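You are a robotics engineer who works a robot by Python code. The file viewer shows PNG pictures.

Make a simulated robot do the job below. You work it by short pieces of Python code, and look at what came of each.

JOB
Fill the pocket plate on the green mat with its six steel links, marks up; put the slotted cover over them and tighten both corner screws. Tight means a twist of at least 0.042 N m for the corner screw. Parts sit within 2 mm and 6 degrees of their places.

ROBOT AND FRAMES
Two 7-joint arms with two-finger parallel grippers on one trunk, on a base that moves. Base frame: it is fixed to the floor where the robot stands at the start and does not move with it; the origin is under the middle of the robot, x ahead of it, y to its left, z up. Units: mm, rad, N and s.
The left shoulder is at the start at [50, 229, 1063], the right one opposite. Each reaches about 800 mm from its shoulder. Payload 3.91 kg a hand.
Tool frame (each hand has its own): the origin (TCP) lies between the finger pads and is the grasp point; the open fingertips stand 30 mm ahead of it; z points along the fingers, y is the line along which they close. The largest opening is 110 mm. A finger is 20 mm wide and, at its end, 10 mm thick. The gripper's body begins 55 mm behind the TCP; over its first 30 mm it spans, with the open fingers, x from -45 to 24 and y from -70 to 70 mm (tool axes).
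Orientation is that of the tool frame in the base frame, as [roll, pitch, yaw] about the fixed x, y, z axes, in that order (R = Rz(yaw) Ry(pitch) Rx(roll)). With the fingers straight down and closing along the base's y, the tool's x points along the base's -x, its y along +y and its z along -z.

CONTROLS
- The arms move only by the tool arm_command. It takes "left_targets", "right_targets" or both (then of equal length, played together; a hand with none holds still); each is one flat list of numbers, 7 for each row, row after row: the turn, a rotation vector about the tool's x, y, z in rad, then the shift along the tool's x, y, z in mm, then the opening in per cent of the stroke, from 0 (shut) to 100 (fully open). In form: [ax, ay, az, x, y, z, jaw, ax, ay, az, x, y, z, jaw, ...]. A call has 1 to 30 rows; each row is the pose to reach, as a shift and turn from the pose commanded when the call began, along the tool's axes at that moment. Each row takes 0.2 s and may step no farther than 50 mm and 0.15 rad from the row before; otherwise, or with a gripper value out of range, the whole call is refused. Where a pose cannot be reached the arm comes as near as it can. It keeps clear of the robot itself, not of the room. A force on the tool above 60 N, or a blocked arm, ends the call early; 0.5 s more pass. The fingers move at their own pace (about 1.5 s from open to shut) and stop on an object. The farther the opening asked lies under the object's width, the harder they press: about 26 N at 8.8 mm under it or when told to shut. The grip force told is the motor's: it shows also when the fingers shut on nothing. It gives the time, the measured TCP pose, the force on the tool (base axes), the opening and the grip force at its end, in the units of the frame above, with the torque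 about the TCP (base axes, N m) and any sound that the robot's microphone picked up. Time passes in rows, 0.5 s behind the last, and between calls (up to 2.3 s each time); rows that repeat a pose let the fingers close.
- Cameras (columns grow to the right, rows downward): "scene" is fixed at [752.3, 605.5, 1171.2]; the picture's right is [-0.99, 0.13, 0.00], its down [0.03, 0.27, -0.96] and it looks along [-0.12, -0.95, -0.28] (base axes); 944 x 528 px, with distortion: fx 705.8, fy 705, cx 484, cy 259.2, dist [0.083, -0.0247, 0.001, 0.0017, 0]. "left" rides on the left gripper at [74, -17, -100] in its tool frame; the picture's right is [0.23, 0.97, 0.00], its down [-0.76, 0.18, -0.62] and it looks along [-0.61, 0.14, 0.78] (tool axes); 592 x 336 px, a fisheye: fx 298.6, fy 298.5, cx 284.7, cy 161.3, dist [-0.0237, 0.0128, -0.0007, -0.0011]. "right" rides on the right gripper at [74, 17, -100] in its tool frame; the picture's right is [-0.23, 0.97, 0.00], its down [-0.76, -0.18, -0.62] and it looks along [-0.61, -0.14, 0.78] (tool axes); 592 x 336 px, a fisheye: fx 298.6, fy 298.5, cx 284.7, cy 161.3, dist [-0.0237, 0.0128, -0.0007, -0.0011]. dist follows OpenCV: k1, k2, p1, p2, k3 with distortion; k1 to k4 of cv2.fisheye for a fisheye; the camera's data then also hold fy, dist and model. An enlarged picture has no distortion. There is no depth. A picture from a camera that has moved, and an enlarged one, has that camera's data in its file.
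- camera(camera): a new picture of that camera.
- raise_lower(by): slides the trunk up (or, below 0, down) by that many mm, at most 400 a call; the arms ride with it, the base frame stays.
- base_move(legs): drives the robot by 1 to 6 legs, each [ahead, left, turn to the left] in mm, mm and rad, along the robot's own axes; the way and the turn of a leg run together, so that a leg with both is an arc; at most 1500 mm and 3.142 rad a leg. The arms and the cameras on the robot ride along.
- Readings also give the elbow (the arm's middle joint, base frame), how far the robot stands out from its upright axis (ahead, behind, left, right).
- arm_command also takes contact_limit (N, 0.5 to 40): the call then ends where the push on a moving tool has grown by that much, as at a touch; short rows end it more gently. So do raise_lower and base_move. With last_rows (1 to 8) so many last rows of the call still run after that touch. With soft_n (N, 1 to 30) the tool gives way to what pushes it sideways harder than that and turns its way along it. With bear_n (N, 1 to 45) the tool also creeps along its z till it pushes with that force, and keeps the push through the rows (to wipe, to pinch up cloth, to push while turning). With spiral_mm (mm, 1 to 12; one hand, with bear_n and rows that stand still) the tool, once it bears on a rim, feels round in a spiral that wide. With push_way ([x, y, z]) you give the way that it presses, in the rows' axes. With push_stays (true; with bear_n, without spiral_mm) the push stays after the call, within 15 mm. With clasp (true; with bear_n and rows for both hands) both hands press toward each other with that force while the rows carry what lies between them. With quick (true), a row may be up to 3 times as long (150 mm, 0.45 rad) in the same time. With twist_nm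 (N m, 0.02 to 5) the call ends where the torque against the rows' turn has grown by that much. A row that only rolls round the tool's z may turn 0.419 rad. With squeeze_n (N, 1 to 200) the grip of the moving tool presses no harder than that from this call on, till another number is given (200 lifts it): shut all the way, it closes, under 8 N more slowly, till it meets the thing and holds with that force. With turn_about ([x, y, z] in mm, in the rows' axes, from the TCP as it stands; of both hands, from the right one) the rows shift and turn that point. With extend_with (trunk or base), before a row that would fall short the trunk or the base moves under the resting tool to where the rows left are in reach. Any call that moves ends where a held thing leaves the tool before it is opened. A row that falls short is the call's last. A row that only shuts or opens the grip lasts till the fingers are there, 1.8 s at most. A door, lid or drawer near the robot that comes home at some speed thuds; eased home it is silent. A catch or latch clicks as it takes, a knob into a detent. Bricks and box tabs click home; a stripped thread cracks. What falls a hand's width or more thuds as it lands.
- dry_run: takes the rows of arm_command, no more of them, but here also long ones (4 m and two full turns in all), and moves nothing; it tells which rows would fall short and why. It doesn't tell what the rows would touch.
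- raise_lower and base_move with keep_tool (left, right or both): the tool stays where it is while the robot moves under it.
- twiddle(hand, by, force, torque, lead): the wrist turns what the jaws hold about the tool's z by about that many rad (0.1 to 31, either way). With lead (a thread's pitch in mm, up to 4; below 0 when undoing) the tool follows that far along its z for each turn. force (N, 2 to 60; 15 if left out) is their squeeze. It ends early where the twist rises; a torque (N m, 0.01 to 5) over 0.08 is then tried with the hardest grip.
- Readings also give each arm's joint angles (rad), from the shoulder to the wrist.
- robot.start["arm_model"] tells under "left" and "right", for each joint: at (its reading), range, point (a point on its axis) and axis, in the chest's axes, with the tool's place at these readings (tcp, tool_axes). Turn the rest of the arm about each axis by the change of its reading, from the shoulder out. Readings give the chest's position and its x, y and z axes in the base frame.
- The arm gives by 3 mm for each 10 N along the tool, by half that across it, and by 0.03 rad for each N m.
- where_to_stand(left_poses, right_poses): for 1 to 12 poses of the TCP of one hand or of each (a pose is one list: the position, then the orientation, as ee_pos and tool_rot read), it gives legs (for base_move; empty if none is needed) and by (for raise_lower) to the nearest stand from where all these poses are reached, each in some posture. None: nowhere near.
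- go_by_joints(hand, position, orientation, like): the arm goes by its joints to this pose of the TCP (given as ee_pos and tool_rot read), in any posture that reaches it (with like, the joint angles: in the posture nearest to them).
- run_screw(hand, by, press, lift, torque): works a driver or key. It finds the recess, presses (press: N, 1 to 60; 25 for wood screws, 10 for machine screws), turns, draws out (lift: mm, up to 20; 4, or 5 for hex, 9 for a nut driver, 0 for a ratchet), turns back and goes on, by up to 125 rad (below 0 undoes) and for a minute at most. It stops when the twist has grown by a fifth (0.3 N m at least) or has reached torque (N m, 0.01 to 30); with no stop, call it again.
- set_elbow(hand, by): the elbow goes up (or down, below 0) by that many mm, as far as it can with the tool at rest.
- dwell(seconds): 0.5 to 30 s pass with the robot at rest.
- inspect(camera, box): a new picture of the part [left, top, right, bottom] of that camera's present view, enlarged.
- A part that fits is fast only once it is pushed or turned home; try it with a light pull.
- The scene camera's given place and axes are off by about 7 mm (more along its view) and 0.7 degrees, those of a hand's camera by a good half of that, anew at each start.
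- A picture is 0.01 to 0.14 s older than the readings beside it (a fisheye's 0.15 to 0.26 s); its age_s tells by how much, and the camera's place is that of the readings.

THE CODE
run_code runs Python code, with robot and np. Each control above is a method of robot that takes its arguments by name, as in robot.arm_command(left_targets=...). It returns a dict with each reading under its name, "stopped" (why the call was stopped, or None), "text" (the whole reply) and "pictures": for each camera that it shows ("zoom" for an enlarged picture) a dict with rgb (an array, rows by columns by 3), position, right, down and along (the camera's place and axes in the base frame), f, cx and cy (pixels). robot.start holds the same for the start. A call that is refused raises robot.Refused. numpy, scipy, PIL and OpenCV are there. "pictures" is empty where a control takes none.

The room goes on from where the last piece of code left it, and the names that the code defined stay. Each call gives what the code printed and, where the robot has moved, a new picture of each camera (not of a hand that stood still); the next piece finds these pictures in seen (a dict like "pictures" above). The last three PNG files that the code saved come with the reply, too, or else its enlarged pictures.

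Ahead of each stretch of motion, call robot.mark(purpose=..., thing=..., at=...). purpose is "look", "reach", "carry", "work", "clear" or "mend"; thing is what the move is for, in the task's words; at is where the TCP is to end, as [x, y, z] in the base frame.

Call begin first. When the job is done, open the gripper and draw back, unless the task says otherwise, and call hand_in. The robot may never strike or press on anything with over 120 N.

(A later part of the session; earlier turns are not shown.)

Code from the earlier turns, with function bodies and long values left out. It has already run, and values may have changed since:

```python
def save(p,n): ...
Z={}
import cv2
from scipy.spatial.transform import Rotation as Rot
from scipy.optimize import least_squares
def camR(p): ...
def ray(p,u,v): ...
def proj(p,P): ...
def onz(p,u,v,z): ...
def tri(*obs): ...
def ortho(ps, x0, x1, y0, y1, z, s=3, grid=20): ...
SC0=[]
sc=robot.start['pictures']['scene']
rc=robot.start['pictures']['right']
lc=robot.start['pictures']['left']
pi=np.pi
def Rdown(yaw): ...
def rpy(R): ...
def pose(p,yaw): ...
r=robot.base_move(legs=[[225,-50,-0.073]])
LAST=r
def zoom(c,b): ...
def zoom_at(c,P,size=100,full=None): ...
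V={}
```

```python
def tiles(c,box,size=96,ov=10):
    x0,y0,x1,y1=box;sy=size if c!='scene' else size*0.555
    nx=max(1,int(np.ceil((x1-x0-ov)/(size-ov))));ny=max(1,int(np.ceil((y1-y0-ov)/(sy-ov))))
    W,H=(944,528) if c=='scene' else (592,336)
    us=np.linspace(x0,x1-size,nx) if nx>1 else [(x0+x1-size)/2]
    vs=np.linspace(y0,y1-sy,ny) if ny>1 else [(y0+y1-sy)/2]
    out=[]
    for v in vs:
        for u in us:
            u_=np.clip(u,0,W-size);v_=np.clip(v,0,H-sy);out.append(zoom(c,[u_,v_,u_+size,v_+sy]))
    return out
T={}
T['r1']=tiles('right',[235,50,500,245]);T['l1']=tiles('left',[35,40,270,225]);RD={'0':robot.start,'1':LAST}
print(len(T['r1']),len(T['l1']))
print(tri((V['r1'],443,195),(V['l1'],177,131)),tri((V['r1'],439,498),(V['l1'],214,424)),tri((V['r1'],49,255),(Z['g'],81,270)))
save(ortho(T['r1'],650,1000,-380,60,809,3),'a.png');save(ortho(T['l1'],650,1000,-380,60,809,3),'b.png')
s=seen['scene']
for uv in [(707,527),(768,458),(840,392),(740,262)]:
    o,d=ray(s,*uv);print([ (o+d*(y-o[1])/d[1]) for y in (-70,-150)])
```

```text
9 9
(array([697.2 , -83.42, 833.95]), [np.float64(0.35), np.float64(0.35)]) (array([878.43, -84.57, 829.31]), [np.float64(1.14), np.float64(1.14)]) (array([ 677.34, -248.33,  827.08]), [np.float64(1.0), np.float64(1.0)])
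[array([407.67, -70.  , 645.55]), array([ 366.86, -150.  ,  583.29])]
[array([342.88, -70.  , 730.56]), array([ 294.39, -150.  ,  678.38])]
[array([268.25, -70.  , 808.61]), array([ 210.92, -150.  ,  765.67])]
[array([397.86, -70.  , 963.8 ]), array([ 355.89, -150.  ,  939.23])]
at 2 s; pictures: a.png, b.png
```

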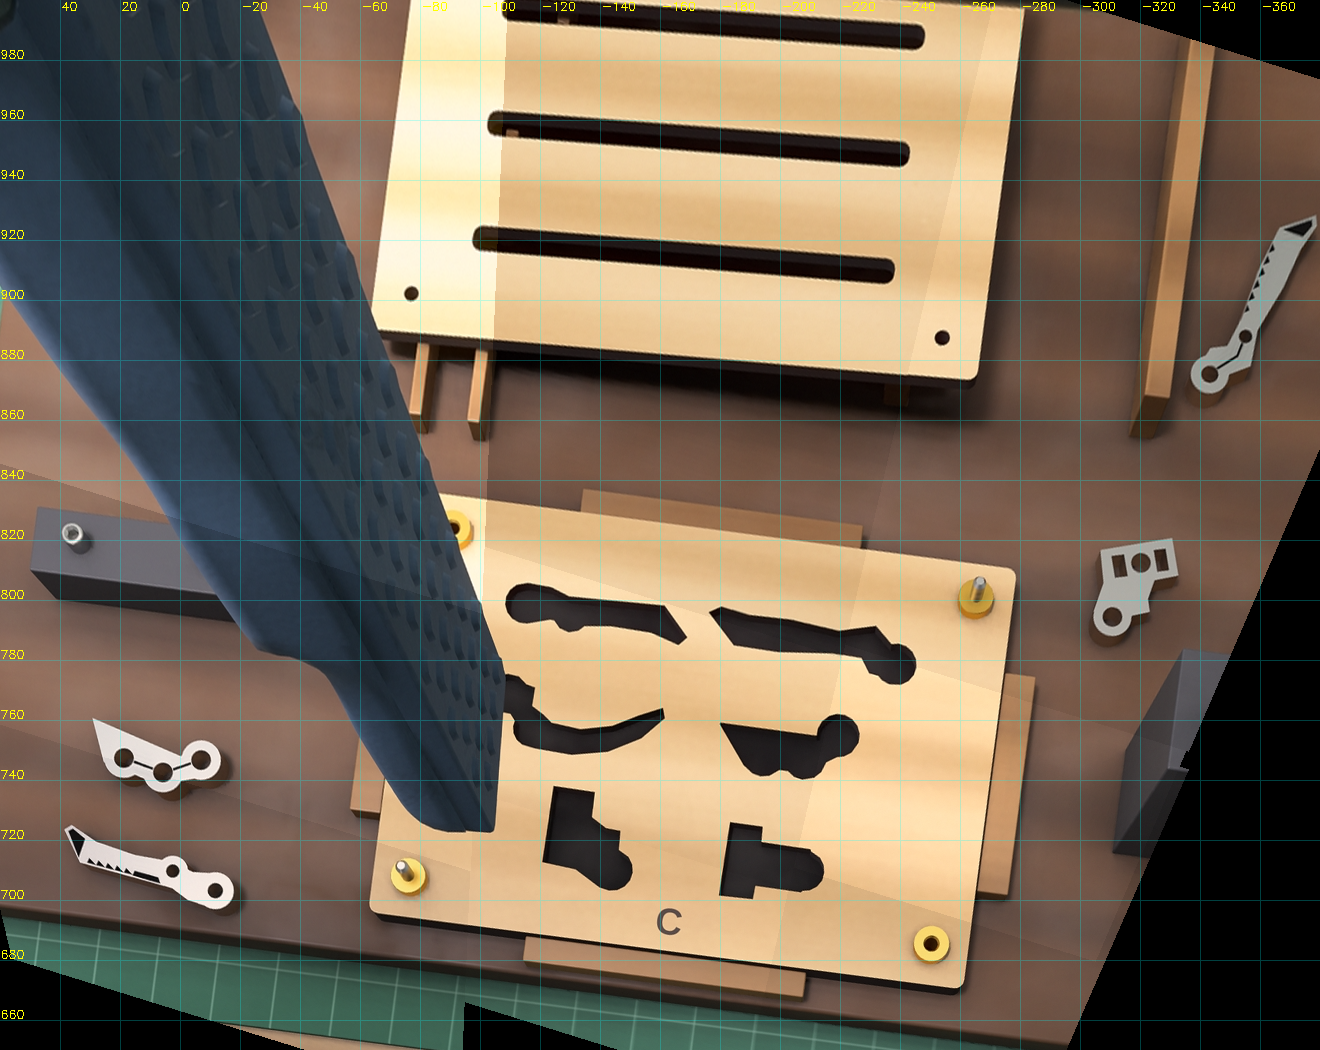

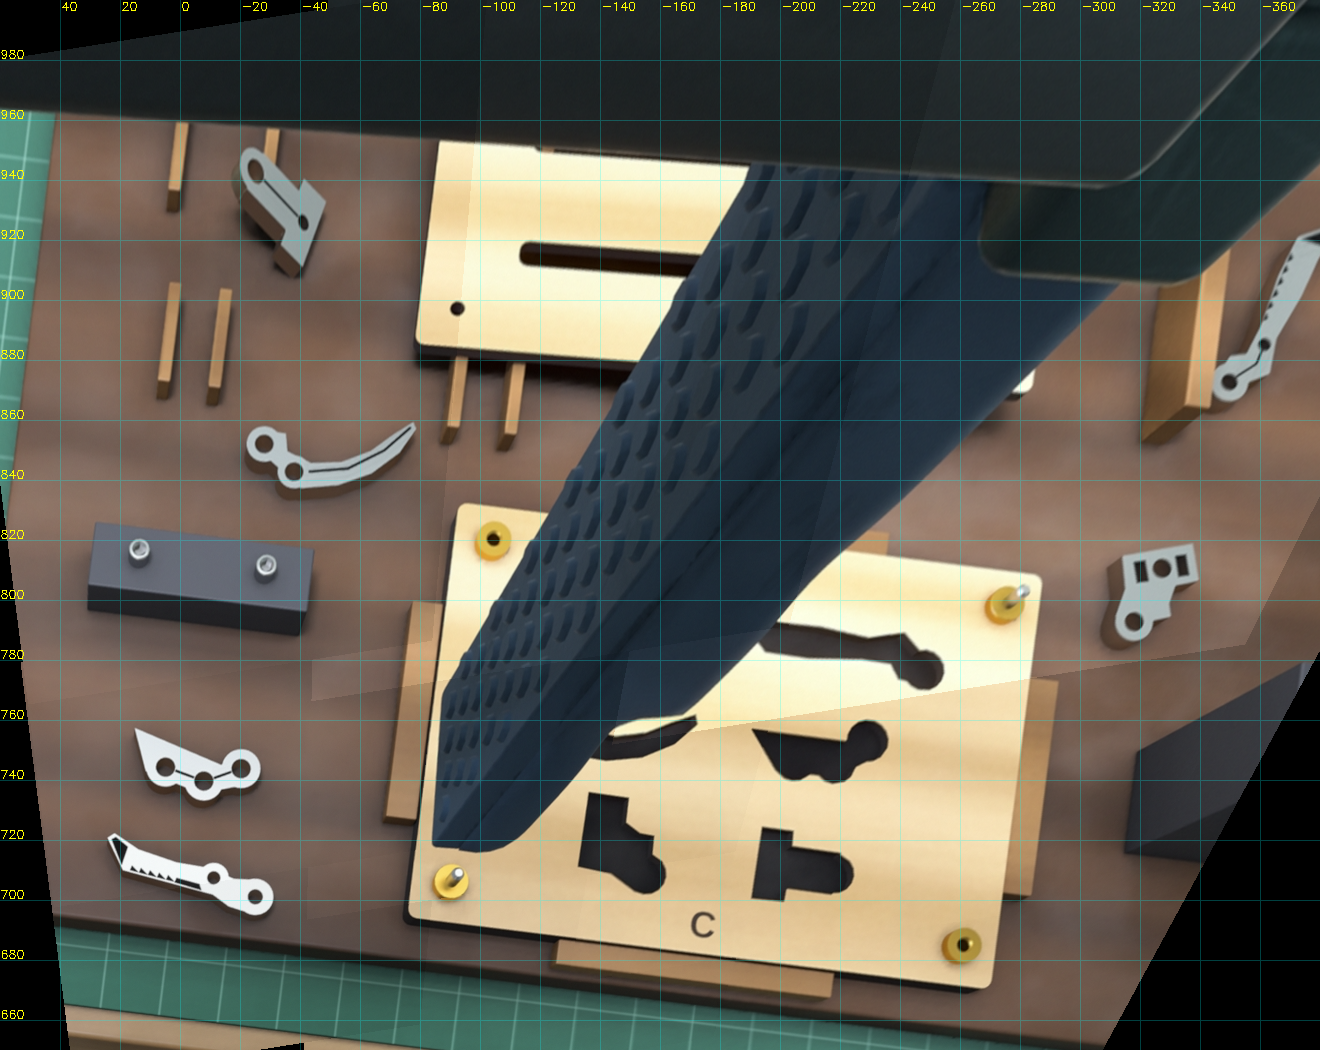

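```python
AM=robot.start['arm_model']
def fk(h,q):
    m=AM[h];R=np.eye(3);t=np.zeros(3);pts=[]
    for i in range(7):
        a=np.array(m['axis'][i]);a=a/np.linalg.norm(a);p=np.array(m['point'][i]);pts.append(R@p+t)
        Ri=Rot.from_rotvec(a*(q[i]-m['at'][i])).as_matrix()
        t=t+R@(p-Ri@p);R=R@Ri
    return R@np.array(m['tcp'])+t,R@np.array(m['tool_axes']).T,pts
def ik(h,P,Rt,q0,base):
    bx,by,bz,bh=base;Rb=Rot.from_euler('z',bh).as_matrix()
    Pc=Rb.T@(np.array(P)-[bx,by,bz]);Rc=Rb.T@Rt;rg=np.array(AM[h]['range'])
    def f(q):
        p,R,_=fk(h,q);return np.r_[p-Pc,200*Rot.from_matrix(R@Rc.T).as_rotvec(),0.5*(q-q0)[:6]]
    best=None
    for j7 in (-2,0,2):
        q=np.array(q0);q[6]=j7
        s=least_squares(f,np.clip(q,rg[:,0]+.04,rg[:,1]-.04),bounds=(rg[:,0]+.03,rg[:,1]-.03),max_nfev=60)
        if best is None or s.cost<best.cost:best=s
    return best.x,np.linalg.norm(best.fun[:6])
d2r=pi/180
base=(385,-110,1063,-0.123)
for h,L in dict(left=[(705,0,75),(705,0,255),(790,-135,263),(790,-135,83),(745,-200,265),(745,-200,85),(838,-45,280),(920,-28,225),(705,-195,83),(930,-65,263),(678,-248,180)],right=[(803,-312,-171),(715,-135,-106),(885,-345,-210),(780,-205,-103),(910,-275,-277),(678,-248,-140)]).items():
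    for x,y,a in L:
        q,e=ik(h,[x,y,850],Rdown(a*d2r),np.array(AM[h]['at']),base);print(h,x,y,a,q,round(e,1),fk(h,q)[2][3])
```

```text
left 705 0 75 [ 1.48  0.84 -1.57  2.37 -1.66  1.57 -0.19] 0.0 [270.12 447.23 -20.66]
left 705 0 255 [ 1.48  0.84 -1.57  2.37 -1.66  1.57  2.96] 0.0 [270.17 447.18 -20.67]
left 790 -135 263 [ 1.91  0.27 -2.03  1.8  -1.31  1.15  2.97] 0.0 [338.98 294.03  93.64]
left 790 -135 83 [ 1.52  0.36 -1.58  1.8  -1.63  1.55 -0.13] 0.0 [346.61 319.83 -16.64]
left 745 -200 265 [ 2.2  -0.12 -2.27  1.75 -0.89  0.84  2.97] 0.0 [305.84 177.94 168.65]
left 745 -200 85 [ 1.52  0.15 -1.6   1.75 -1.62  1.55  0.07] 0.0 [359.17 255.36 -14.94]
left 838 -45 280 [ 2.08  0.42 -2.3   1.82 -1.18  1.01  2.97] 0.0 [308.6  342.57 129.36]
left 920 -28 225 [ 1.52  0.55 -1.57  1.48 -1.61  1.54  1.83] 0.0 [324.21 374.38 -13.35]
left 705 -195 83 [ 1.52  0.14 -1.6   1.88 -1.63  1.55  0.17] 0.0 [359.21 253.98 -16.46]
left 930 -65 263 [ 1.53  0.43 -1.58  1.36 -1.6   1.54  2.5 ] 0.0 [339.94 339.85 -12.41]
left 678 -248 180 [ 1.53 -0.04 -1.61  1.76 -1.62  1.54  1.93] 0.0 [358.55 195.26 -12.81]
right 803 -312 -171 [ 1.35  0.69 -1.37  1.85 -1.72  1.68  0.86] 0.0 [ 295.88 -411.7   -51.57]
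right 715 -135 -106 [ 1.37  0.24 -1.46  1.96 -1.73  1.7   0.29] 0.0 [ 350.51 -282.27  -57.89]
right 885 -345 -210 [ 1.39  0.59 -1.38  1.47 -1.73  1.65  1.26] 0.0 [ 314.67 -385.68  -43.6 ]
right 780 -205 -103 [ 1.37  0.42 -1.42  1.85 -1.73  1.69 -0.06] 0.0 [ 336.04 -337.    -54.9 ]
right 910 -275 -277 [ 1.42  0.38 -1.41  1.31 -1.73  1.64  2.48] 0.0 [ 342.85 -324.58  -39.98]
right 678 -248 -140 [ 1.31  0.64 -1.4   2.29 -1.72  1.72  0.8 ] 0.0 [ 302.25 -398.91  -63.21]
at 2 s; pictures: none, as the robot has not moved
```

```python
r=robot.base_move(legs=[[156,-41,-0.05]])
print(r['text']); LAST=r; RD['2']=r
```

```text
time_s: 3.7
left_ee_pos: [783.7, -25.4, 1045.7]
left_tool_rot: [-3.14, 0.0, 3.019]
left_contact_force: [-0.3, 0.1, 0.6]
left_ft_torque: [-0.01, 0.04, -0.01]
left_grip_width: 109.8
left_gripper_force: 0.0
left_joint angles: [1.84, 0.66, -1.326, 1.868, -1.234, 1.89, -1.852]
left_elbow: [719.5, 248.8, 1136.4]
right_ee_pos: [752.1, -294.4, 1041.5]
right_tool_rot: [3.141, -0.001, 3.017]
right_contact_force: [0.3, -0.2, -1.0]
right_ft_torque: [0.01, -0.03, 0.0]
right_grip_width: 110.0
right_gripper_force: 0.0
right_joint angles: [1.679, 0.6, -1.14, 1.862, -1.325, 2.011, -1.806]
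right_elbow: [640.8, -537.9, 1101.4]
trunk travel left (down, up): [-283.0, 220.0]
robot x, y, heading: [373.6, -112.5, -0.127]
stands out: [440.0, 295.0, 468.0, 457.0]
chest position: [376.3, -114.6, 1062.8]
chest axes: [[0.9924, -0.1231, -0.0003], [0.1231, 0.9924, 0.0001], [0.0003, -0.0001, 1.0]]
at 4 s; pictures: scene, right, left
```

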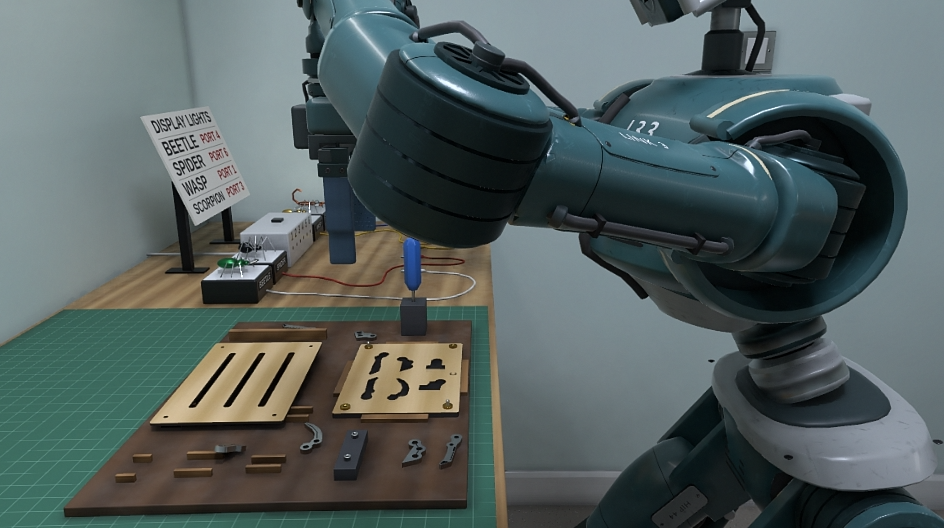

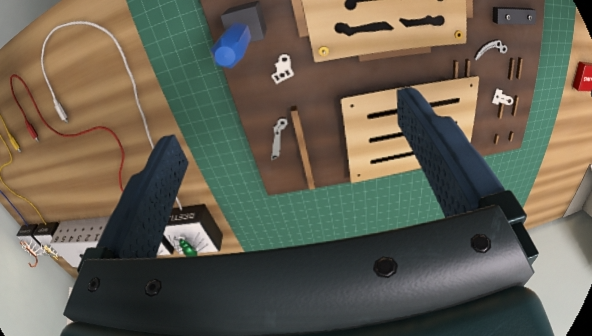

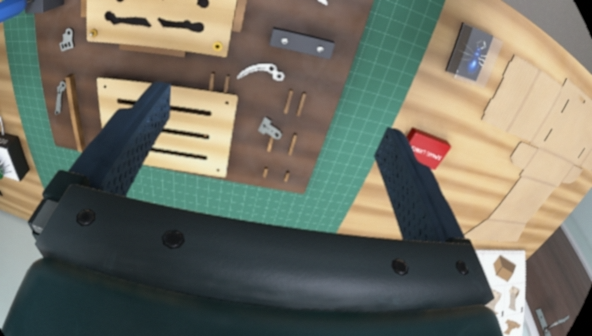

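```python
T['r2']=tiles('right',[205,0,545,195]);T['l2']=tiles('left',[40,0,345,190])
T['r0']=[Z['g'],Z['h']];T['s']=SC0
save(ortho(T['r2'],720,1010,-380,60,822,3),'a.png');save(ortho(T['l2'],720,1010,-380,60,822,3),'b.png');save(ortho(T['r1'],660,1010,-380,60,822,3),'c.png')
import skimage; print(skimage.__version__)
```

```text
Traceback (most recent call last):
  File "code12", line 4, in <module>
    import skimage; print(skimage.__version__)
    ^^^^^^^^^^^^^^
ModuleNotFoundError: No module named 'skimage'
at 4 s; pictures: a.png, b.png, c.png
```

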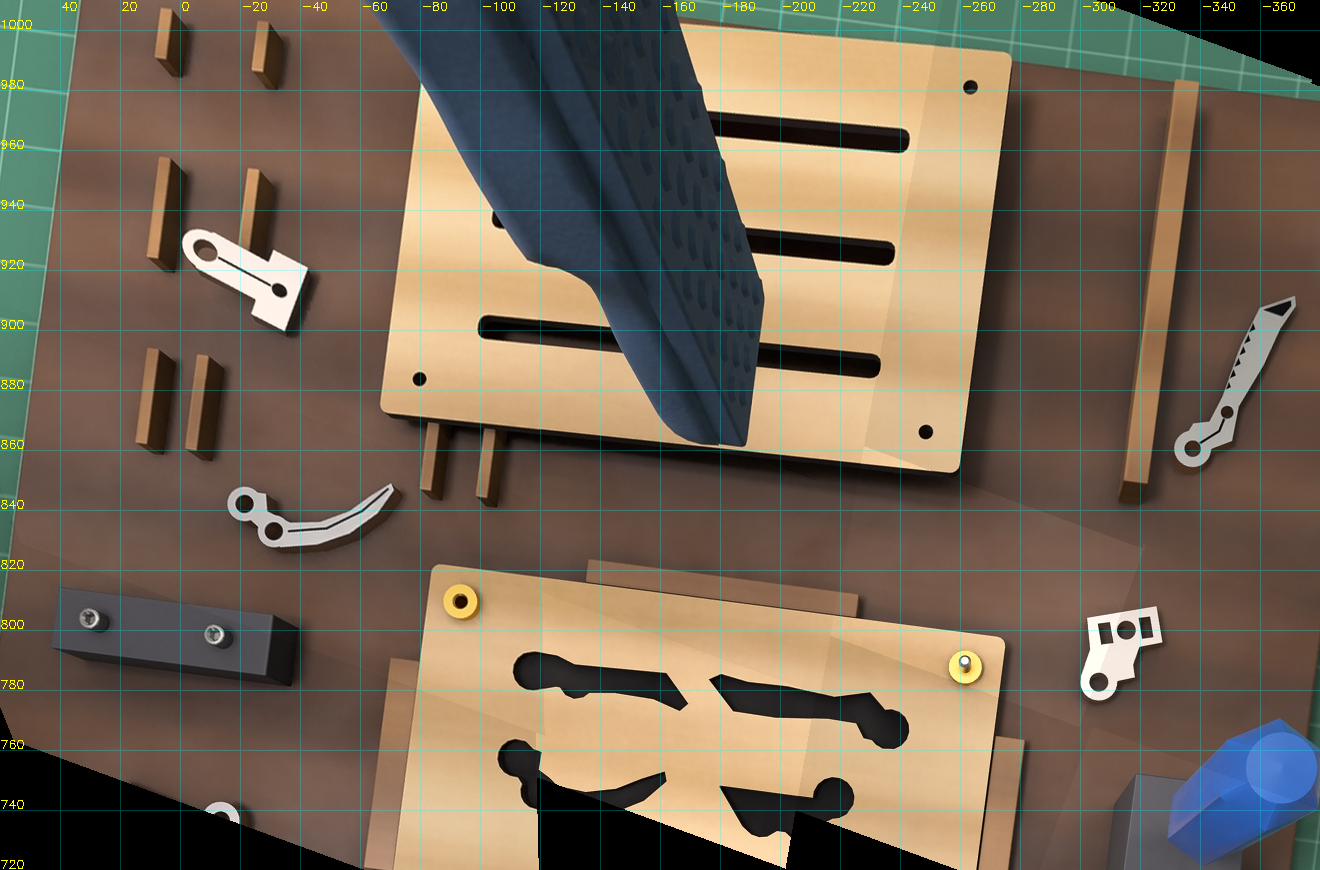

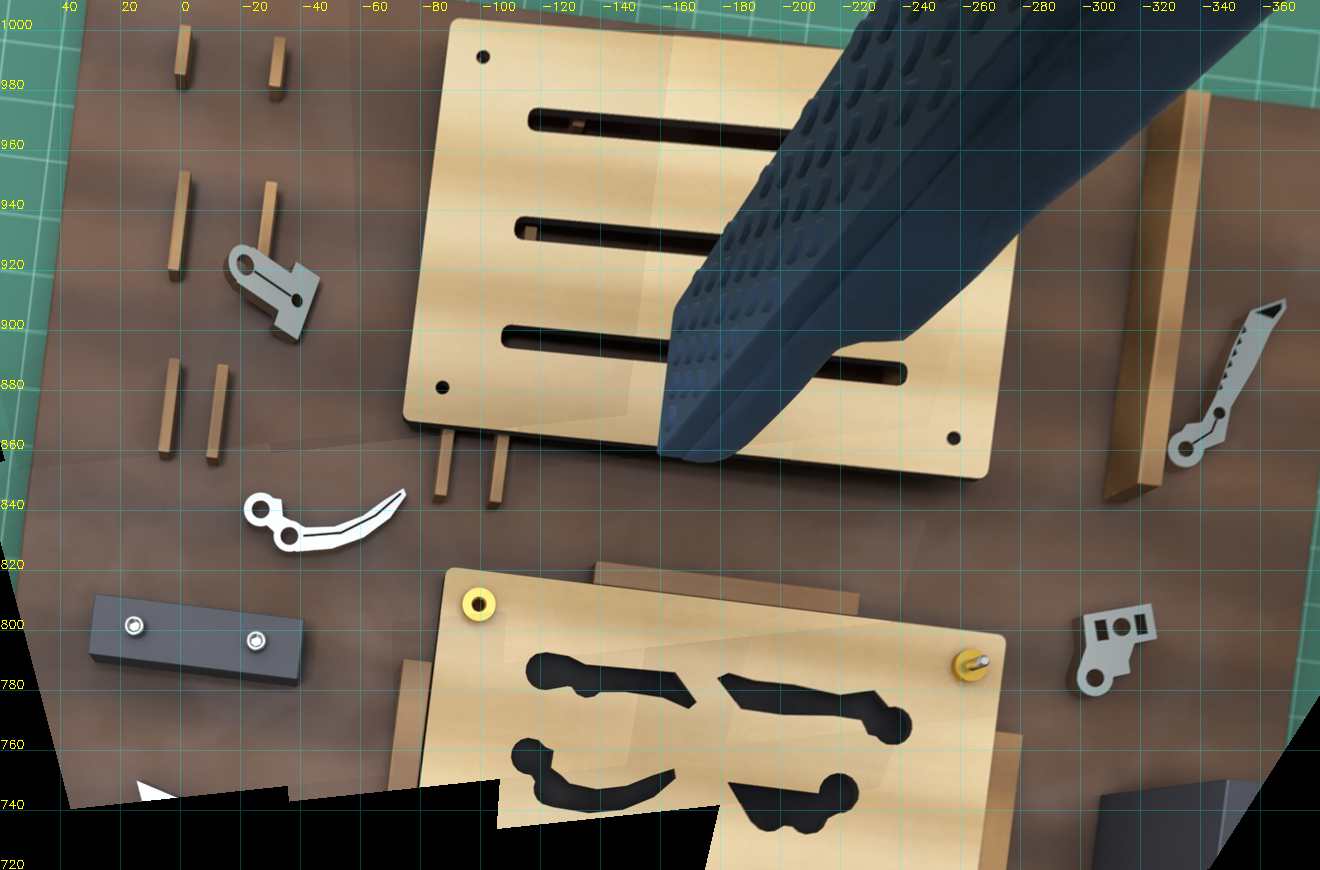

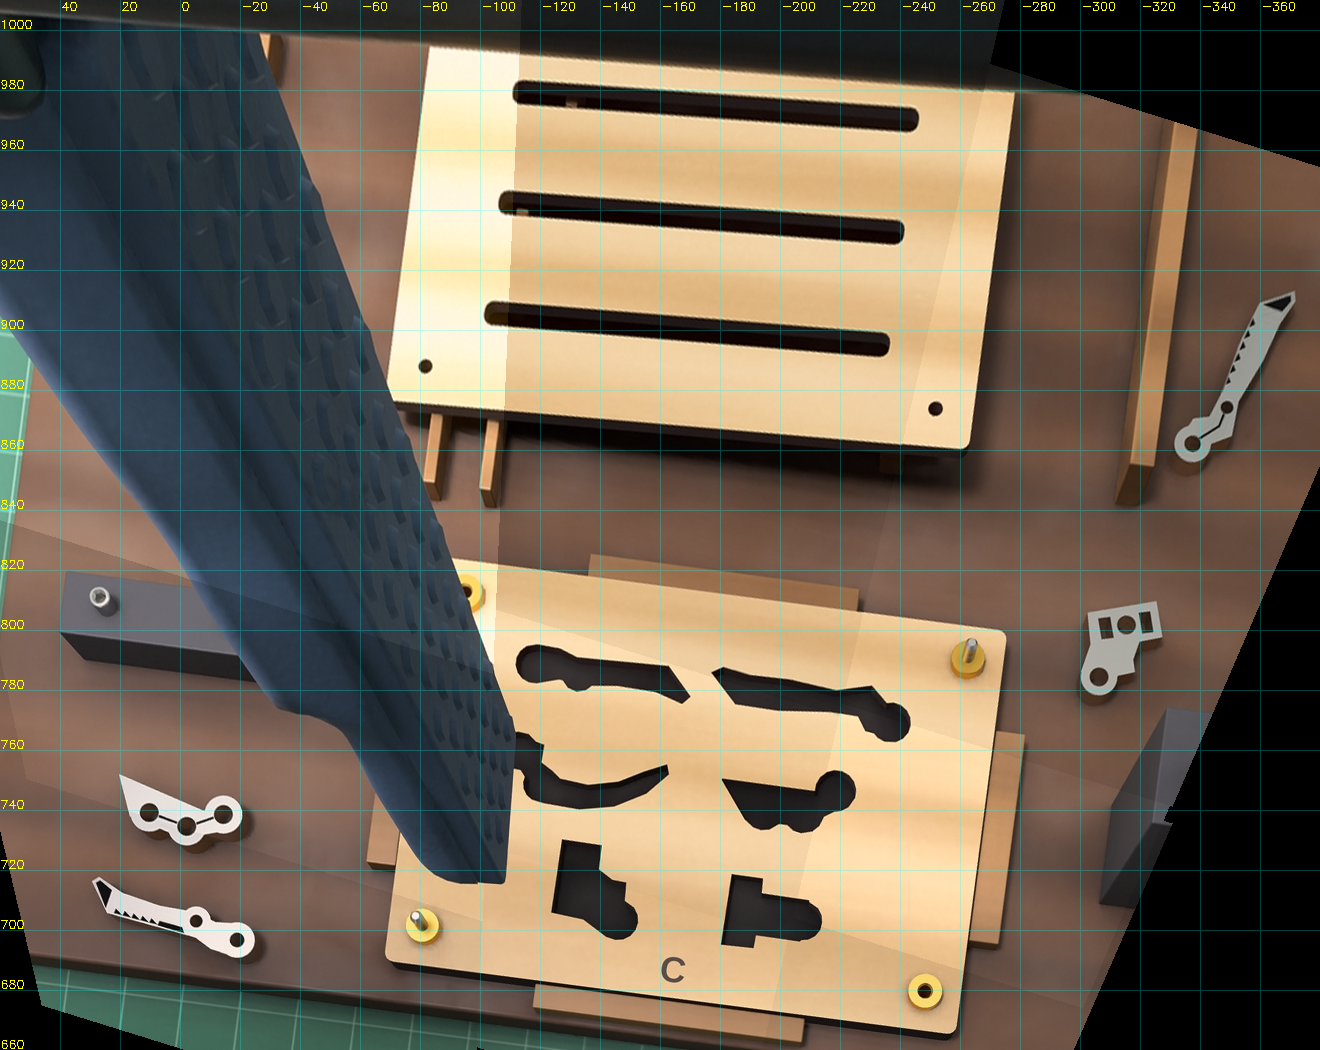

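```python
for k in '012':
    for h in ('right','left'):
        p=T[h[0]+k][0] if h[0]+k in T else lc
        R=Rot.from_euler('xyz',RD[k][h+'_tool_rot']).as_matrix()
        Rc=np.array(RD[k]['chest axes']).T
        print(k,h,p['position'],R.T@(p['position']-RD[k][h+'_ee_pos']),Rc.T@(p['position']-RD[k]['chest position']),(R.T@camR(p)).T.ravel()*100)
    print(np.linalg.norm(T['r'+k][0]['position']-(T['l'+k][0] if k!='0' else lc)['position']))
from scipy import ndimage as ndi
def inside(p,P,m=2):
    uv=proj(p,P);h,w=p['rgb'].shape[:2]
    return np.minimum(np.minimum(uv[...,0],w-1-uv[...,0]),np.minimum(uv[...,1],h-1-uv[...,1]))-m
def sample(ps,P):
    # P: (n,k,3) profiles; each profile from the best tile
    mg=np.array([inside(p,P).min(-1) for p in ps]);bi=mg.argmax(0);ok=mg.max(0)>0
    out=np.zeros(P.shape[:2]+(3,),np.float32)
    for i,p in enumerate(ps):
        m=(bi==i)&ok
        if m.any():
            uv=proj(p,P[m]).astype(np.float32)
            if 'flt' not in p: p['flt']=cv2.GaussianBlur(p['rgb'].astype(np.float32),(0,0),0.6)
            out[m]=cv2.remap(p['flt'],uv[...,0],uv[...,1],cv2.INTER_CUBIC)
    return out,ok
def edges(ps,P,N,rng,sign=0,sig=0.12,ch=None,step=0.04):
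    t=np.arange(-rng,rng+1e-6,step)
    I,ok=sample(ps,P[:,None]+N[:,None]*t[None,:,None])
    G=ndi.gaussian_filter1d(I,sig/step,axis=1,order=1,mode='nearest')/step
    g=np.linalg.norm(G,axis=2)/1.73 if sign==0 else sign*(G.mean(2) if ch is None else G@np.array(ch,float))
    j=g.argmax(1);ok&=(j>1)&(j<len(t)-2)
    return t[j],g.max(1),ok
def hole(ps,P,r,ell=False):
    a=np.linspace(0,2*pi,60,endpoint=False);N=np.c_[np.cos(a),np.sin(a),0*a];P=np.array(P,float)
    for rng in (1.5,1.2 if ell else 0.7):
        t,g,ok=edges(ps,P+r*N,N,rng,1);ok&=g>0.3*np.median(g)
        A=np.c_[N[:,:2],np.ones(60),np.cos(2*a),np.sin(2*a)][:,:5 if ell else 3]
        s=least_squares(lambda x:(A@x-t)[ok],np.zeros(A.shape[1]),loss='cauchy',f_scale=.08)
        P[:2]+=s.x[:2];r+=s.x[2]
    return P,r,np.median(abs(s.fun))
def contour(ps,P,half,dark=True,s=10,ch=0,thr=None,fill=True):
    x1=P[0]+half;y1=P[1]+half
    im=ortho(ps,P[0]-half,x1,P[1]-half,y1,P[2],s,0)[...,ch].astype(np.float32);im=cv2.GaussianBlur(im,(0,0),1)
    if thr is None: thr=140
    m=(im<thr) if dark else (im>thr)
    if fill and not dark: m=ndi.binary_fill_holes(m)
    lab,n=ndi.label(m);m=ndi.binary_fill_holes(lab==lab[half*s,half*s])
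    c=max(cv2.findContours(m.astype(np.uint8),cv2.RETR_EXTERNAL,cv2.CHAIN_APPROX_NONE)[0],key=len)[:,0].astype(float)
    C=np.c_[x1-c[:,1]/s,y1-c[:,0]/s];C=resamp(ndi.gaussian_filter1d(C,2,axis=0,mode='wrap'),0.3)
    C=np.c_[C,np.full(len(C),P[2])];N=normals(C)
    t,g,ok=edges(ps,C,N,0.5,1 if dark else -1);t[~ok]=0
    return C+N*ndi.median_filter(t,3,mode='wrap')[:,None]
def area_c(C):
    x,y=C[:,0],C[:,1];x2,y2=np.roll(x,-1),np.roll(y,-1);w=x*y2-x2*y;A=w.sum()/2
    return A,np.array([((x+x2)*w).sum(),((y+y2)*w).sum()])/(6*A)
def resamp(C,d):
    if area_c(C)[0]<0:C=C[::-1]
    C=np.r_[C,C[:1]];L=np.r_[0,np.cumsum(np.linalg.norm(np.diff(C,axis=0),axis=1))];t=np.linspace(0,L[-1],int(L[-1]/d),endpoint=False)
    return np.stack([np.interp(t,L,C[:,i]) for i in range(C.shape[1])],1)
def normals(C):
    D=ndi.gaussian_filter1d(C[:,:2],1.5,axis=0,order=1,mode='wrap');D/=np.linalg.norm(D,axis=1)[:,None]
    return np.c_[D[:,1],-D[:,0],0*D[:,0]]
seeds=dict(
s=((809,2.4,1080,120),dict(pA=(620,700),pF=(780,712),pC=(610,795),pB=(770,802),pE=(610,870),pD=(745,887),n1=(526,638),n2=(887,948),c1=(504,466),c2=(940,508),c3=(970,240),c4=(534,202),A1=(335,910),A2=(303,896),B1=(323,811),B2=(295,821),B3=(265,811),C1=(339,562),C2=(362,584),E1=(1001,695),E2=(1022,654))),
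r1=((822,3,1010,60),dict(pA=(600,675),pF=(800,700),pB=(790,805),pE=(585,890),pD=(760,915),n2=(925,991),c1=(425,366),c2=(935,408),A1=(237,939),A2=(196,921),B1=(223,814),B2=(187,826),B3=(149,812),E1=(1099,677),E2=(1126,624),F1=(1192,443),F2=(1227,407))),
l1=((809,3,1000,60),dict(pB=(820,755),pE=(615,845),pD=(790,868),n1=(493,539),n2=(963,944),c1=(457,308),A1=(255,896),A2=(213,877),B1=(241,768),B2=(204,781),B3=(165,767),C1=(264,443),C2=(294,471),E1=(1133,622),E2=(1162,568),F1=(1229,382),F2=(1264,344),D1=(255,170),D2=(303,222))),
r2=((822,3,1010,60),dict(pA=(600,682),pF=(800,705),n1=(460,601),c1=(419,379),c2=(926,432),c3=(970,87),C1=(244,503),C2=(273,531),E1=(1099,682),E2=(1126,630),F1=(1192,448),F2=(1227,412),D1=(205,250),D2=(279,290))),
l2=((822,3,1010,60),dict(pA=(610,680),pF=(800,702),pC=(600,800),pB=(795,808),n1=(479,604),c1=(442,387),c2=(954,438),c4=(483,57),C1=(260,509),C2=(289,536),E1=(1095,678),E2=(1121,627),F1=(1185,449),F2=(1219,413),D1=(245,264),D2=(297,300))))
SP={v:{n:np.array([x1-b/s_,y1-a/s_,z]) for n,(a,b) in d.items()} for v,((z,s_,x1,y1),d) in seeds.items()}
SP['r0']={**{n:onz(Z['g'],*uv,822) for n,uv in dict(pD=(210,287),pE=(340,280),pB=(215,336),n2=(81,270)).items()},**{n:onz(Z['h'],*uv,822) for n,uv in dict(A1=(228,279),A2=(271,286),B1=(241,359),B2=(278,346),B3=(315,349)).items()}}
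OBS={}
def addobs(v,n,P,p=None):
    p=p or T[v][0];c=(P-p['position'])@camR(p);OBS[v,n]=c/np.linalg.norm(c)
for v,d in SP.items():
    o=[]
    for n,P in d.items():
        if n[0]=='p':
            C=contour(T[v],P,45);A,c=area_c(C);Q=np.r_[c,P[2]];o.append('%s %.0f'%(n,A))
        else:
            Q,r_,e=hole(T[v],P,2.2 if n in('A2','F2','D2','n1','n2') or n[0]=='c' else 3,n[0] in 'cD');o.append('%s %.2f/%.2f'%(n,r_,np.linalg.norm(Q-P)))
        addobs(v,n,Q)
    print(v,o)
```

```text
0 right [ 319.6 -115.3 1142.9] [  74.79   16.18 -101.18] [ 319.7 -115.2   79.5] [-22.85  97.35  -0.06 -76.22 -17.93 -62.19 -60.56 -14.17  78.31]
0 left [ 320.5  120.8 1145.6] [  71.93  -16.63 -100.01] [320.6 120.9  82.2] [ 22.66  97.4    0.08 -76.26  17.79 -62.19 -60.59  14.03  78.31]
236.11715312530768
1 right [ 538.7 -196.8 1141.4] [ 73.2  16.1 -98.5] [ 321.61 -115.66   78.95] [-22.58  97.42  -0.24 -76.28 -17.83 -62.16 -60.6  -13.86  78.33]
1 left [ 554.6   37.2 1145.9] [ 73.04 -18.82 -99.58] [320.34 118.88  83.42] [ 22.68  97.4   -0.04 -76.2   17.72 -62.29 -60.66  14.15  78.23]
234.58273593766444
2 right [ 679.6 -268.2 1142.8] [  75.3    17.05 -101.21] [ 319.88 -115.09   80.11] [-22.55  97.43   0.   -76.19 -17.63 -62.32 -60.72 -14.05  78.21]
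2 left [ 708.3  -34.8 1145.6] [ 73.68 -18.71 -99.87] [319.63 120.07  82.89] [ 22.75  97.38  -0.21 -76.19  17.66 -62.31 -60.64  14.34  78.21]
235.17459471635107
s ['pA 530', 'pF 640', 'pC 528', 'pB 526', 'pE 558', 'pD 506', 'n1 1.88/0.60', 'n2 1.83/0.61', 'c1 2.40/0.04', 'c2 2.46/0.17', 'c3 2.45/0.05', 'c4 2.39/0.08', 'A1 2.40/0.29', 'A2 2.08/0.33', 'B1 3.08/0.18', 'B2 3.09/0.30', 'B3 3.08/0.27', 'C1 2.98/0.17', 'C2 2.98/0.33', 'E1 3.06/0.15', 'E2 3.03/0.27']
r1 ['pA 553', 'pF 671', 'pB 552', 'pE 584', 'pD 532', 'n2 2.58/0.27', 'c1 2.29/0.21', 'c2 2.40/0.12', 'A1 2.42/0.22', 'A2 2.11/0.16', 'B1 3.12/0.01', 'B2 3.12/0.24', 'B3 3.13/0.09', 'E1 3.12/0.26', 'E2 3.11/0.18', 'F1 2.70/0.10', 'F2 2.10/0.16']
l1 ['pB 558', 'pE 600', 'pD 539', 'n1 2.07/0.10', 'n2 2.05/0.28', 'c1 2.31/0.09', 'A1 2.44/0.14', 'A2 2.12/0.11', 'B1 3.12/0.18', 'B2 3.14/0.36', 'B3 3.15/0.11', 'C1 3.04/0.19', 'C2 3.05/0.16', 'E1 3.07/0.34', 'E2 3.07/0.19', 'F1 2.60/0.09', 'F2 1.99/0.19', 'D1 3.18/0.24', 'D2 1.99/0.10']
r2 ['pA 555', 'pF 676', 'n1 2.60/0.09', 'c1 2.28/0.22', 'c2 2.41/0.23', 'c3 2.40/0.06', 'C1 3.01/0.22', 'C2 3.01/0.15', 'E1 3.13/0.36', 'E2 3.14/0.15', 'F1 2.73/0.13', 'F2 2.11/0.13', 'D1 3.73/0.16', 'D2 2.40/0.13']
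l2 ['pA 522', 'pF 630', 'pC 520', 'pB 516', 'n1 2.48/0.10', 'c1 2.24/0.08', 'c2 2.24/0.20', 'c4 2.22/0.21', 'C1 2.94/0.07', 'C2 2.94/0.16', 'E1 2.95/0.20', 'E2 2.94/0.25', 'F1 2.55/0.17', 'F2 1.93/0.07', 'D1 3.15/0.14', 'D2 1.97/0.15']
r0 ['pD 533', 'pE 586', 'pB 552', 'n2 2.06/0.13', 'A1 2.43/0.10', 'A2 2.11/0.32', 'B1 3.13/0.37', 'B2 3.12/0.18', 'B3 3.14/0.09']
at 4 s; pictures: none, as the robot has not moved
```

```python
MN={}
for h,sg in (('right',1),('left',-1)):
    c=np.array([74,17*sg,-100.]);k='012'
    Rs=[Rot.from_euler('xyz',RD[k][h+'_tool_rot']).as_matrix().T@camR(T[h[0]+k][0] if h[0]+k in T else lc) for k in '012']
    MN[h]=(c,Rot.from_matrix(Rs).mean().as_matrix())
def withpose(ps,c,R):
    if isinstance(ps,dict): return withpose([ps],c,R)[0]
    for p in ps:
        if 'flt' not in p: p['flt']=cv2.GaussianBlur(p['rgb'].astype(np.float32),(0,0),0.6)
    return [{**p,'position':np.array(c,float),'right':R[:,0],'down':R[:,1],'along':R[:,2]} for p in ps]
FT={};rows=[]
for h in ('right','left'):
    full=withpose(seen[h],*MN[h]);ims=[]
    for sg in (-1,1):
        u,v=proj(full,[0,55*sg,15]);z=zoom(h,[u-45,v-45,u+45,v+45]);FT[h,sg]=z
        zt=withpose(z,*MN[h]);im=z['rgb'].copy()
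        for x in (-10,10):
            for zz in (30,0):
                u,v=proj(zt,[x,55*sg,zz]);cv2.circle(im,(int(u),int(v)),2,(255,0,0),-1)
        ims.append(im)
    rows.append(np.hstack(ims))
save(np.vstack(rows),'a.png')
```

```text
at 4 s; pictures: a.png
```

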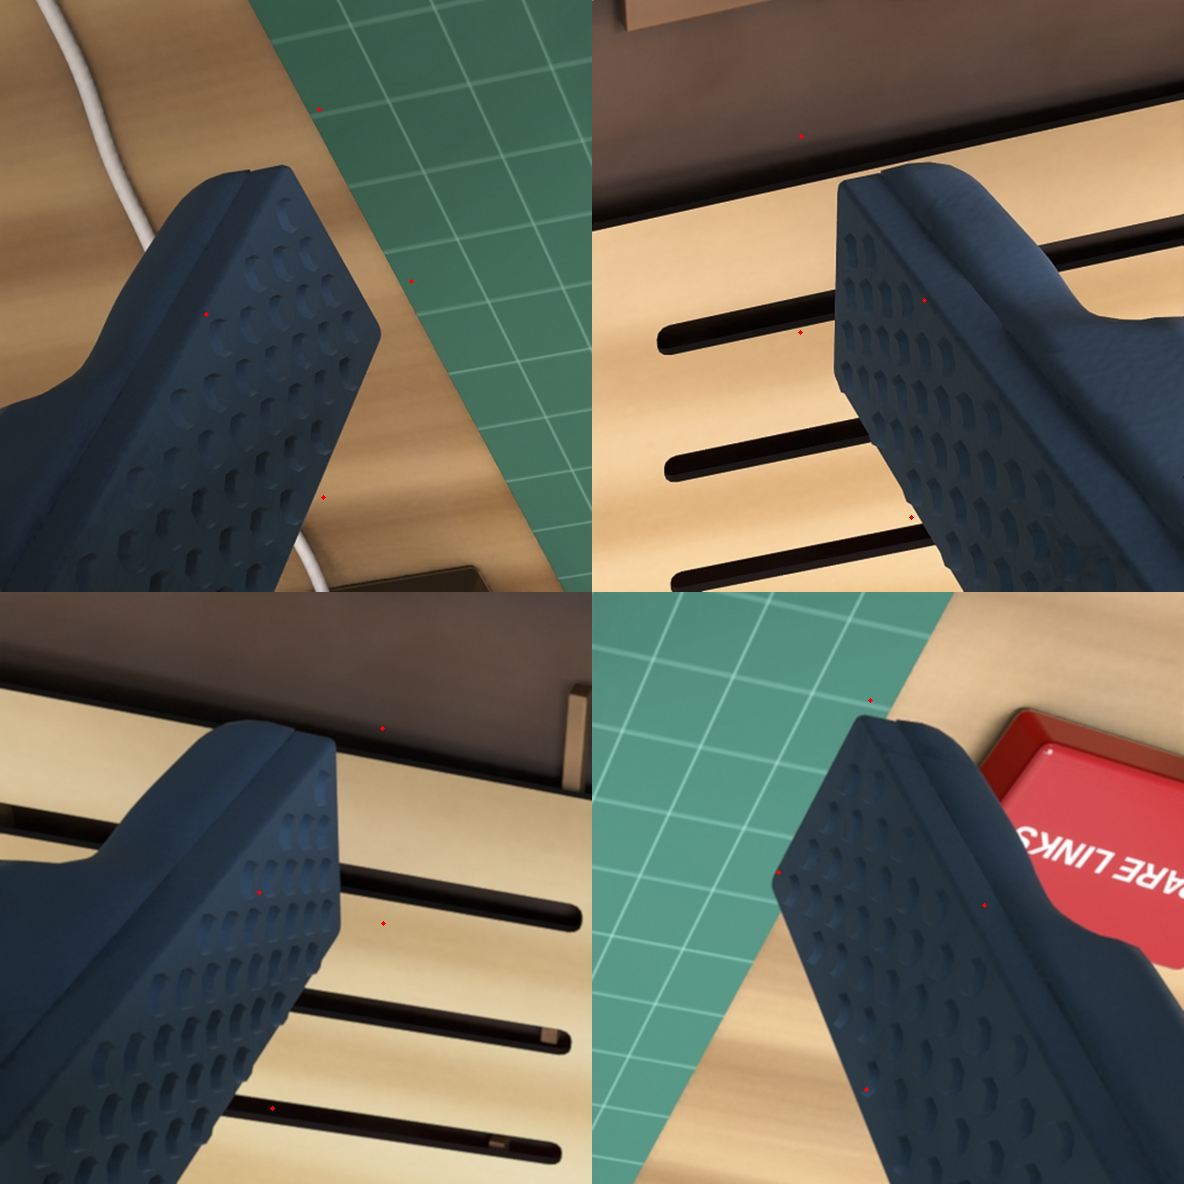

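```python
def bear(p,u,v):
    o,d=ray(p,u,v);return d@camR(p)
FO=[(h,sg,sx,bear(FT[h,sg],u,v)) for h,sg,sx,u,v in [('right',-1,1,288,164),('right',-1,-1,382,335),('right',1,1,247,180),('right',1,-1,242,376),('left',-1,1,335,146),('left',-1,-1,341,339),('left',1,1,268,122),('left',1,-1,179,293)]]
FS=[('r0',-1,-1,110,bear(Z['a2'],263,366)),('r0',-1,1,110,bear(Z['a2'],339,363)),('l0',-1,-1,110,bear(Z['b2'],428,328)),('l0',-1,1,110,bear(Z['b2'],499,324))]
HN=dict(l='left',r='right')
def toolpose(h,rd,p=None):
    P=np.array(rd[h+'_ee_pos'],float);R=Rot.from_euler('xyz',rd[h+'_tool_rot']).as_matrix()
    if p is None: return P,R
    R=Rot.from_matrix([R,camR(p)@MN[h][1].T]).mean().as_matrix()
    return (P+p['position']-R@MN[h][0])/2,R
T['l0']=[lc]
TP={v:toolpose(HN[v[0]],RD[v[1]],T[v][0]) for v in ('r0','l0','r1','l1','r2','l2')}
E=lambda w:Rot.from_rotvec(w).as_matrix()
PT={}
for v in ('s','r1','l2','r2'):
    for n,P in SP[v].items():PT[n]=np.r_[P[:2],822]
GROUP={n:('plate' if n[0]=='p' else 'nut' if n[0]=='n' else 'link' if n[0] in 'ABCEF' else None) for n in PT}
ST={}
def bundle(verbose=True):
    keys=[('m','left',6),('m','right',6),('s','s',6),('f','f',3)]+[('v',v,6) for v in TP]+[('p',n,3) for n in PT]
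    x0=np.concatenate([ST.get((a,b),PT[b] if a=='p' else np.zeros(n)) for a,b,n in keys])
    def un(x):
        d={};i=0
        for a,b,n in keys:d[a,b]=x[i:i+n];i+=n
        M={h:(MN[h][0]+d['m',h][:3],MN[h][1]@E(d['m',h][3:]/1000)) for h in MN}
        tp={v:(TP[v][0]+d['v',v][:3],E(d['v',v][3:]/1000)@TP[v][1]) for v in TP}
        cam={v:(tp[v][0]+tp[v][1]@M[HN[v[0]]][0],tp[v][1]@M[HN[v[0]]][1]) for v in TP}
        cam['s']=(sc['position']+d['s','s'][:3],camR(sc)@E(d['s','s'][3:]/1000))
        return d,M,tp,cam
    ok=list(OBS);B=np.array([OBS[k] for k in ok]);W=np.array([1/(0.00008 if v=='s' else 0.00025)/(3 if n[0] in 'nD' else 1) for v,n in ok])
    def er(c,P,b):
        q=(P-c[0])@c[1];return q/np.linalg.norm(q)-b
    def f(x):
        d,M,tp,cam=un(x)
        q=np.array([(d['p',n]-cam[v][0])@cam[v][1] for v,n in ok]);q/=np.linalg.norm(q,axis=1)[:,None]
        r=[((q-B)*W[:,None]).ravel()];F=d['f','f']
        for h,sg,sx,b in FO:r.append(er(M[h],np.array([sx*(10+F[0]),sg*(55+F[1]),30+F[2]]),b)/0.0008)
        for v,sg,sx,w,b in FS:r.append(er(cam['s'],tp[v][0]+tp[v][1]@np.array([sx*(10+F[0]),sg*(w/2+F[1]),30+F[2]]),b)/0.0004)
        r.append(F/[.5,1,4])
        for h in MN:r.append(d['m',h]/[2.5,2.5,2.5,5,5,5])
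        r.append(d['s','s']/[6,10,6,10,10,10])
        for v in TP:r.append(d['v',v]/[.5,.5,.5,.8,.8,.8])
        for g in set(GROUP.values())-{None}:
            z=np.array([d['p',n][2] for n in PT if GROUP.get(n)==g]);r.append((z-z.mean())/0.02)
        return np.concatenate(r)
    s=least_squares(f,x0,loss='soft_l1',f_scale=2.5,x_scale='jac',max_nfev=40)
    global MT,TPF,CAM
    d,MT,TPF,CAM=un(s.x);ST.update(d);sd=un(np.sqrt(np.diag(np.linalg.pinv(s.jac.T@s.jac))))[0]
    for n in PT:PT[n]=d['p',n].copy()
    e=np.linalg.norm(s.fun[:3*len(ok)].reshape(-1,3),axis=1)
    print('cost',round(s.cost,1),'rms',e.mean().round(2),[(ok[i],e[i].round(1)) for i in np.argsort(-e)[:5]])
    for k in d:
        if verbose or k[0] in 'msf' or k==('p','pB'):print(k,d[k],'+-',sd[k])
bundle()
```

```text
cost 37.8 rms 0.36 [(('l2', 'c2'), np.float64(1.1)), (('s', 'c1'), np.float64(0.9)), (('l1', 'C2'), np.float64(0.9)), (('r1', 'c1'), np.float64(0.8)), (('l1', 'B3'), np.float64(0.8))]
('m', 'left') [-0.05  2.97 -2.56  4.08 -3.26  1.32] +- [0.26 0.18 1.82 1.19 1.   0.78]
('m', 'right') [ 0.31  0.18  3.23  0.62 -0.25 -4.14] +- [0.22 0.19 1.82 0.89 1.05 0.77]
('s', 's') [-2.66  3.94  9.68  6.6   5.16  4.96] +- [0.83 1.08 1.91 0.41 0.89 0.52]
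('f', 'f') [-0.24  0.88 -4.53] +- [0.06 0.17 1.84]
('v', 'r0') [ 2.08 -0.37 -0.88 -0.65  0.05  0.32] +- [0.44 0.38 0.33 0.68 0.69 0.64]
('v', 'l0') [ 0.33 -0.74  0.19 -0.07 -0.04  0.14] +- [0.46 0.57 0.36 0.8  0.8  0.8 ]
('v', 'r1') [ 0.97 -0.16 -0.12  0.21  0.66 -0.06] +- [0.35 0.31 0.3  0.61 0.72 0.56]
('v', 'l1') [-0.18  0.06 -0.04 -0.55  0.77 -0.38] +- [0.32 0.31 0.35 0.67 0.76 0.58]
('v', 'r2') [ 1.3   0.59  0.37 -0.47 -0.61  0.82] +- [0.43 0.38 0.34 0.65 0.76 0.61]
('v', 'l2') [-0.21  0.56  0.67  0.25 -0.15  0.07] +- [0.36 0.31 0.34 0.66 0.71 0.59]
('p', 'pA') [ 782.96 -139.14  822.29] +- [0.52 0.31 1.88]
('p', 'pF') [ 773.85 -212.13  822.29] +- [0.52 0.35 1.88]
('p', 'pC') [ 747.84 -130.87  822.28] +- [0.48 0.31 1.88]
('p', 'pB') [ 740.62 -203.95  822.29] +- [0.48 0.33 1.88]
('p', 'pE') [ 710.63 -137.78  822.28] +- [0.44 0.29 1.88]
('p', 'pD') [ 703.28 -195.27  822.29] +- [0.45 0.32 1.88]
('p', 'n1') [807.56 -96.5  824.32] +- [0.56 0.36 1.88]
('p', 'n2') [ 677.58 -247.51  824.32] +- [0.46 0.4  1.88]
('p', 'c1') [878.76 -84.16 826.56] +- [0.64 0.35 1.88]
('p', 'c2') [ 858.03 -248.81  834.  ] +- [0.62 0.42 1.88]
('p', 'c3') [ 967.25 -262.6   834.01] +- [0.78 0.5  1.89]
('p', 'c4') [987.92 -97.95 826.56] +- [0.81 0.43 1.89]
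('p', 'A1') [694.85 -20.41 821.31] +- [0.43 0.29 1.88]
('p', 'A2') [701.02  -6.92 821.31] +- [0.43 0.3  1.88]
('p', 'B1') [736.23 -15.88 821.31] +- [0.47 0.3  1.88]
('p', 'B2') [732.25  -3.79 821.32] +- [0.47 0.31 1.88]
('p', 'B3') [736.75   8.55 821.31] +- [0.47 0.32 1.88]
('p', 'C1') [840.6  -23.68 821.32] +- [0.6  0.34 1.88]
('p', 'C2') [831.64 -33.32 821.32] +- [0.59 0.34 1.88]
('p', 'E1') [ 783.15 -305.39  821.32] +- [0.55 0.46 1.88]
('p', 'E2') [ 800.33 -314.43  821.31] +- [0.57 0.47 1.88]
('p', 'F1') [ 860.26 -336.13  821.32] +- [0.66 0.53 1.88]
('p', 'F2') [ 872.35 -347.5   821.32] +- [0.68 0.55 1.88]
('p', 'D1') [915.86 -19.14 832.07] +- [0.81 0.43 1.95]
('p', 'D2') [909.83 -36.12 823.01] +- [0.79 0.42 1.96]
at 4 s; pictures: none, as the robot has not moved
```

```python
def CV(v): return withpose(T[v],*CAM[v])
def S(p): return withpose(p,*CAM['s'])
def drop(p,top,z,bot):
    P=onz(p,*top,z);zs=np.arange(z-150,z+150,.02);uv=proj(p,np.c_[np.full_like(zs,P[0]),np.full_like(zs,P[1]),zs]);return P,zs[np.argmin(abs(uv[:,1]-bot[1]))]
b=S(Z['b']);a=S(Z['a']);e=S(Z['e']);c=S(Z['c'])
print('link',drop(b,(556,325),821.32,(557,348)),drop(b,(748,337),821.32,(749,361)))
print('plate',drop(b,(250,81),822.29,(250,106)))
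print('cover',drop(c,(500,110),826.0,(500,122)))
print('pin',drop(b,(782,43),824.32,(782,16)))
print('block',drop(b,(220,411),815.4,(218,355)))
print('batten',drop(c,(350,365),815.4,(348,336)))
l1=withpose(V['l1'],*CAM['l1']);r1b=withpose(V['r1b'],*CAM['r1'])
print('screws',tri((b,321,181),(l1,317,327)),tri((b,284,291),(l1,392,344)))
print('driver',tri((e,456,60),(r1b,79,414)),tri((e,465,331),(r1b,142,166)))
POCK={};LINK={}
for n,v in dict(A='r2',F='r2',B='r1',E='r1',D='r1',C='l2').items():
    P=PT['p'+n].copy()
    if n=='C':P[0]-=5
    POCK[n]=contour(CV(v),P,45)
ims=[]
for n,v,P in [('A','l1',PT['A2']),('B','l1',PT['B2']),('C','l2',PT['C2']+[0,-12,0]),('E','r2',PT['E2']),('F','r2',PT['F2']+[10,0,0]),('D','r2',PT['D1']),('pD','r0',PT['pD']),('pD','l1',PT['pD']),('pA','r1',PT['pA'])]:
    ims.append(ortho(CV(v),P[0]-36,P[0]+36.01,P[1]-36,P[1]+36.01,P[2],6,0))
    if n[0]=='p': ims[-1]=(255*(ims[-1]/255.)**.5).astype(np.uint8)
save(np.vstack([np.hstack(ims[i:i+3]) for i in (0,3,6)]),'a.png')
```

```text
link (array([749.16,  18.27, 821.32]), np.float64(816.459999999868)) (array([713.89,  27.3 , 821.32]), np.float64(816.2799999998682))
plate (array([811.55, -85.  , 822.29]), np.float64(816.4099999998689))
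cover (array([943.37, -79.92, 826.  ]), np.float64(823.1199999998662))
pin (array([698.38, -82.65, 824.32]), np.float64(830.7199999998578))
block (array([810.49,  29.11, 815.4 ]), np.float64(826.9399999998531))
batten (array([953.96,   1.25, 815.4 ]), np.float64(821.7599999998578))
screws (array([793.58, -22.02, 832.33]), [np.float64(0.01), np.float64(0.01)]) (array([798.73,  17.55, 832.19]), [np.float64(0.07), np.float64(0.07)])
driver (array([ 725.08, -326.3 ,  950.15]), [np.float64(0.24), np.float64(0.24)]) (array([ 725.06, -326.27,  861.17]), [np.float64(0.09), np.float64(0.09)])
at 4 s; pictures: a.png
```

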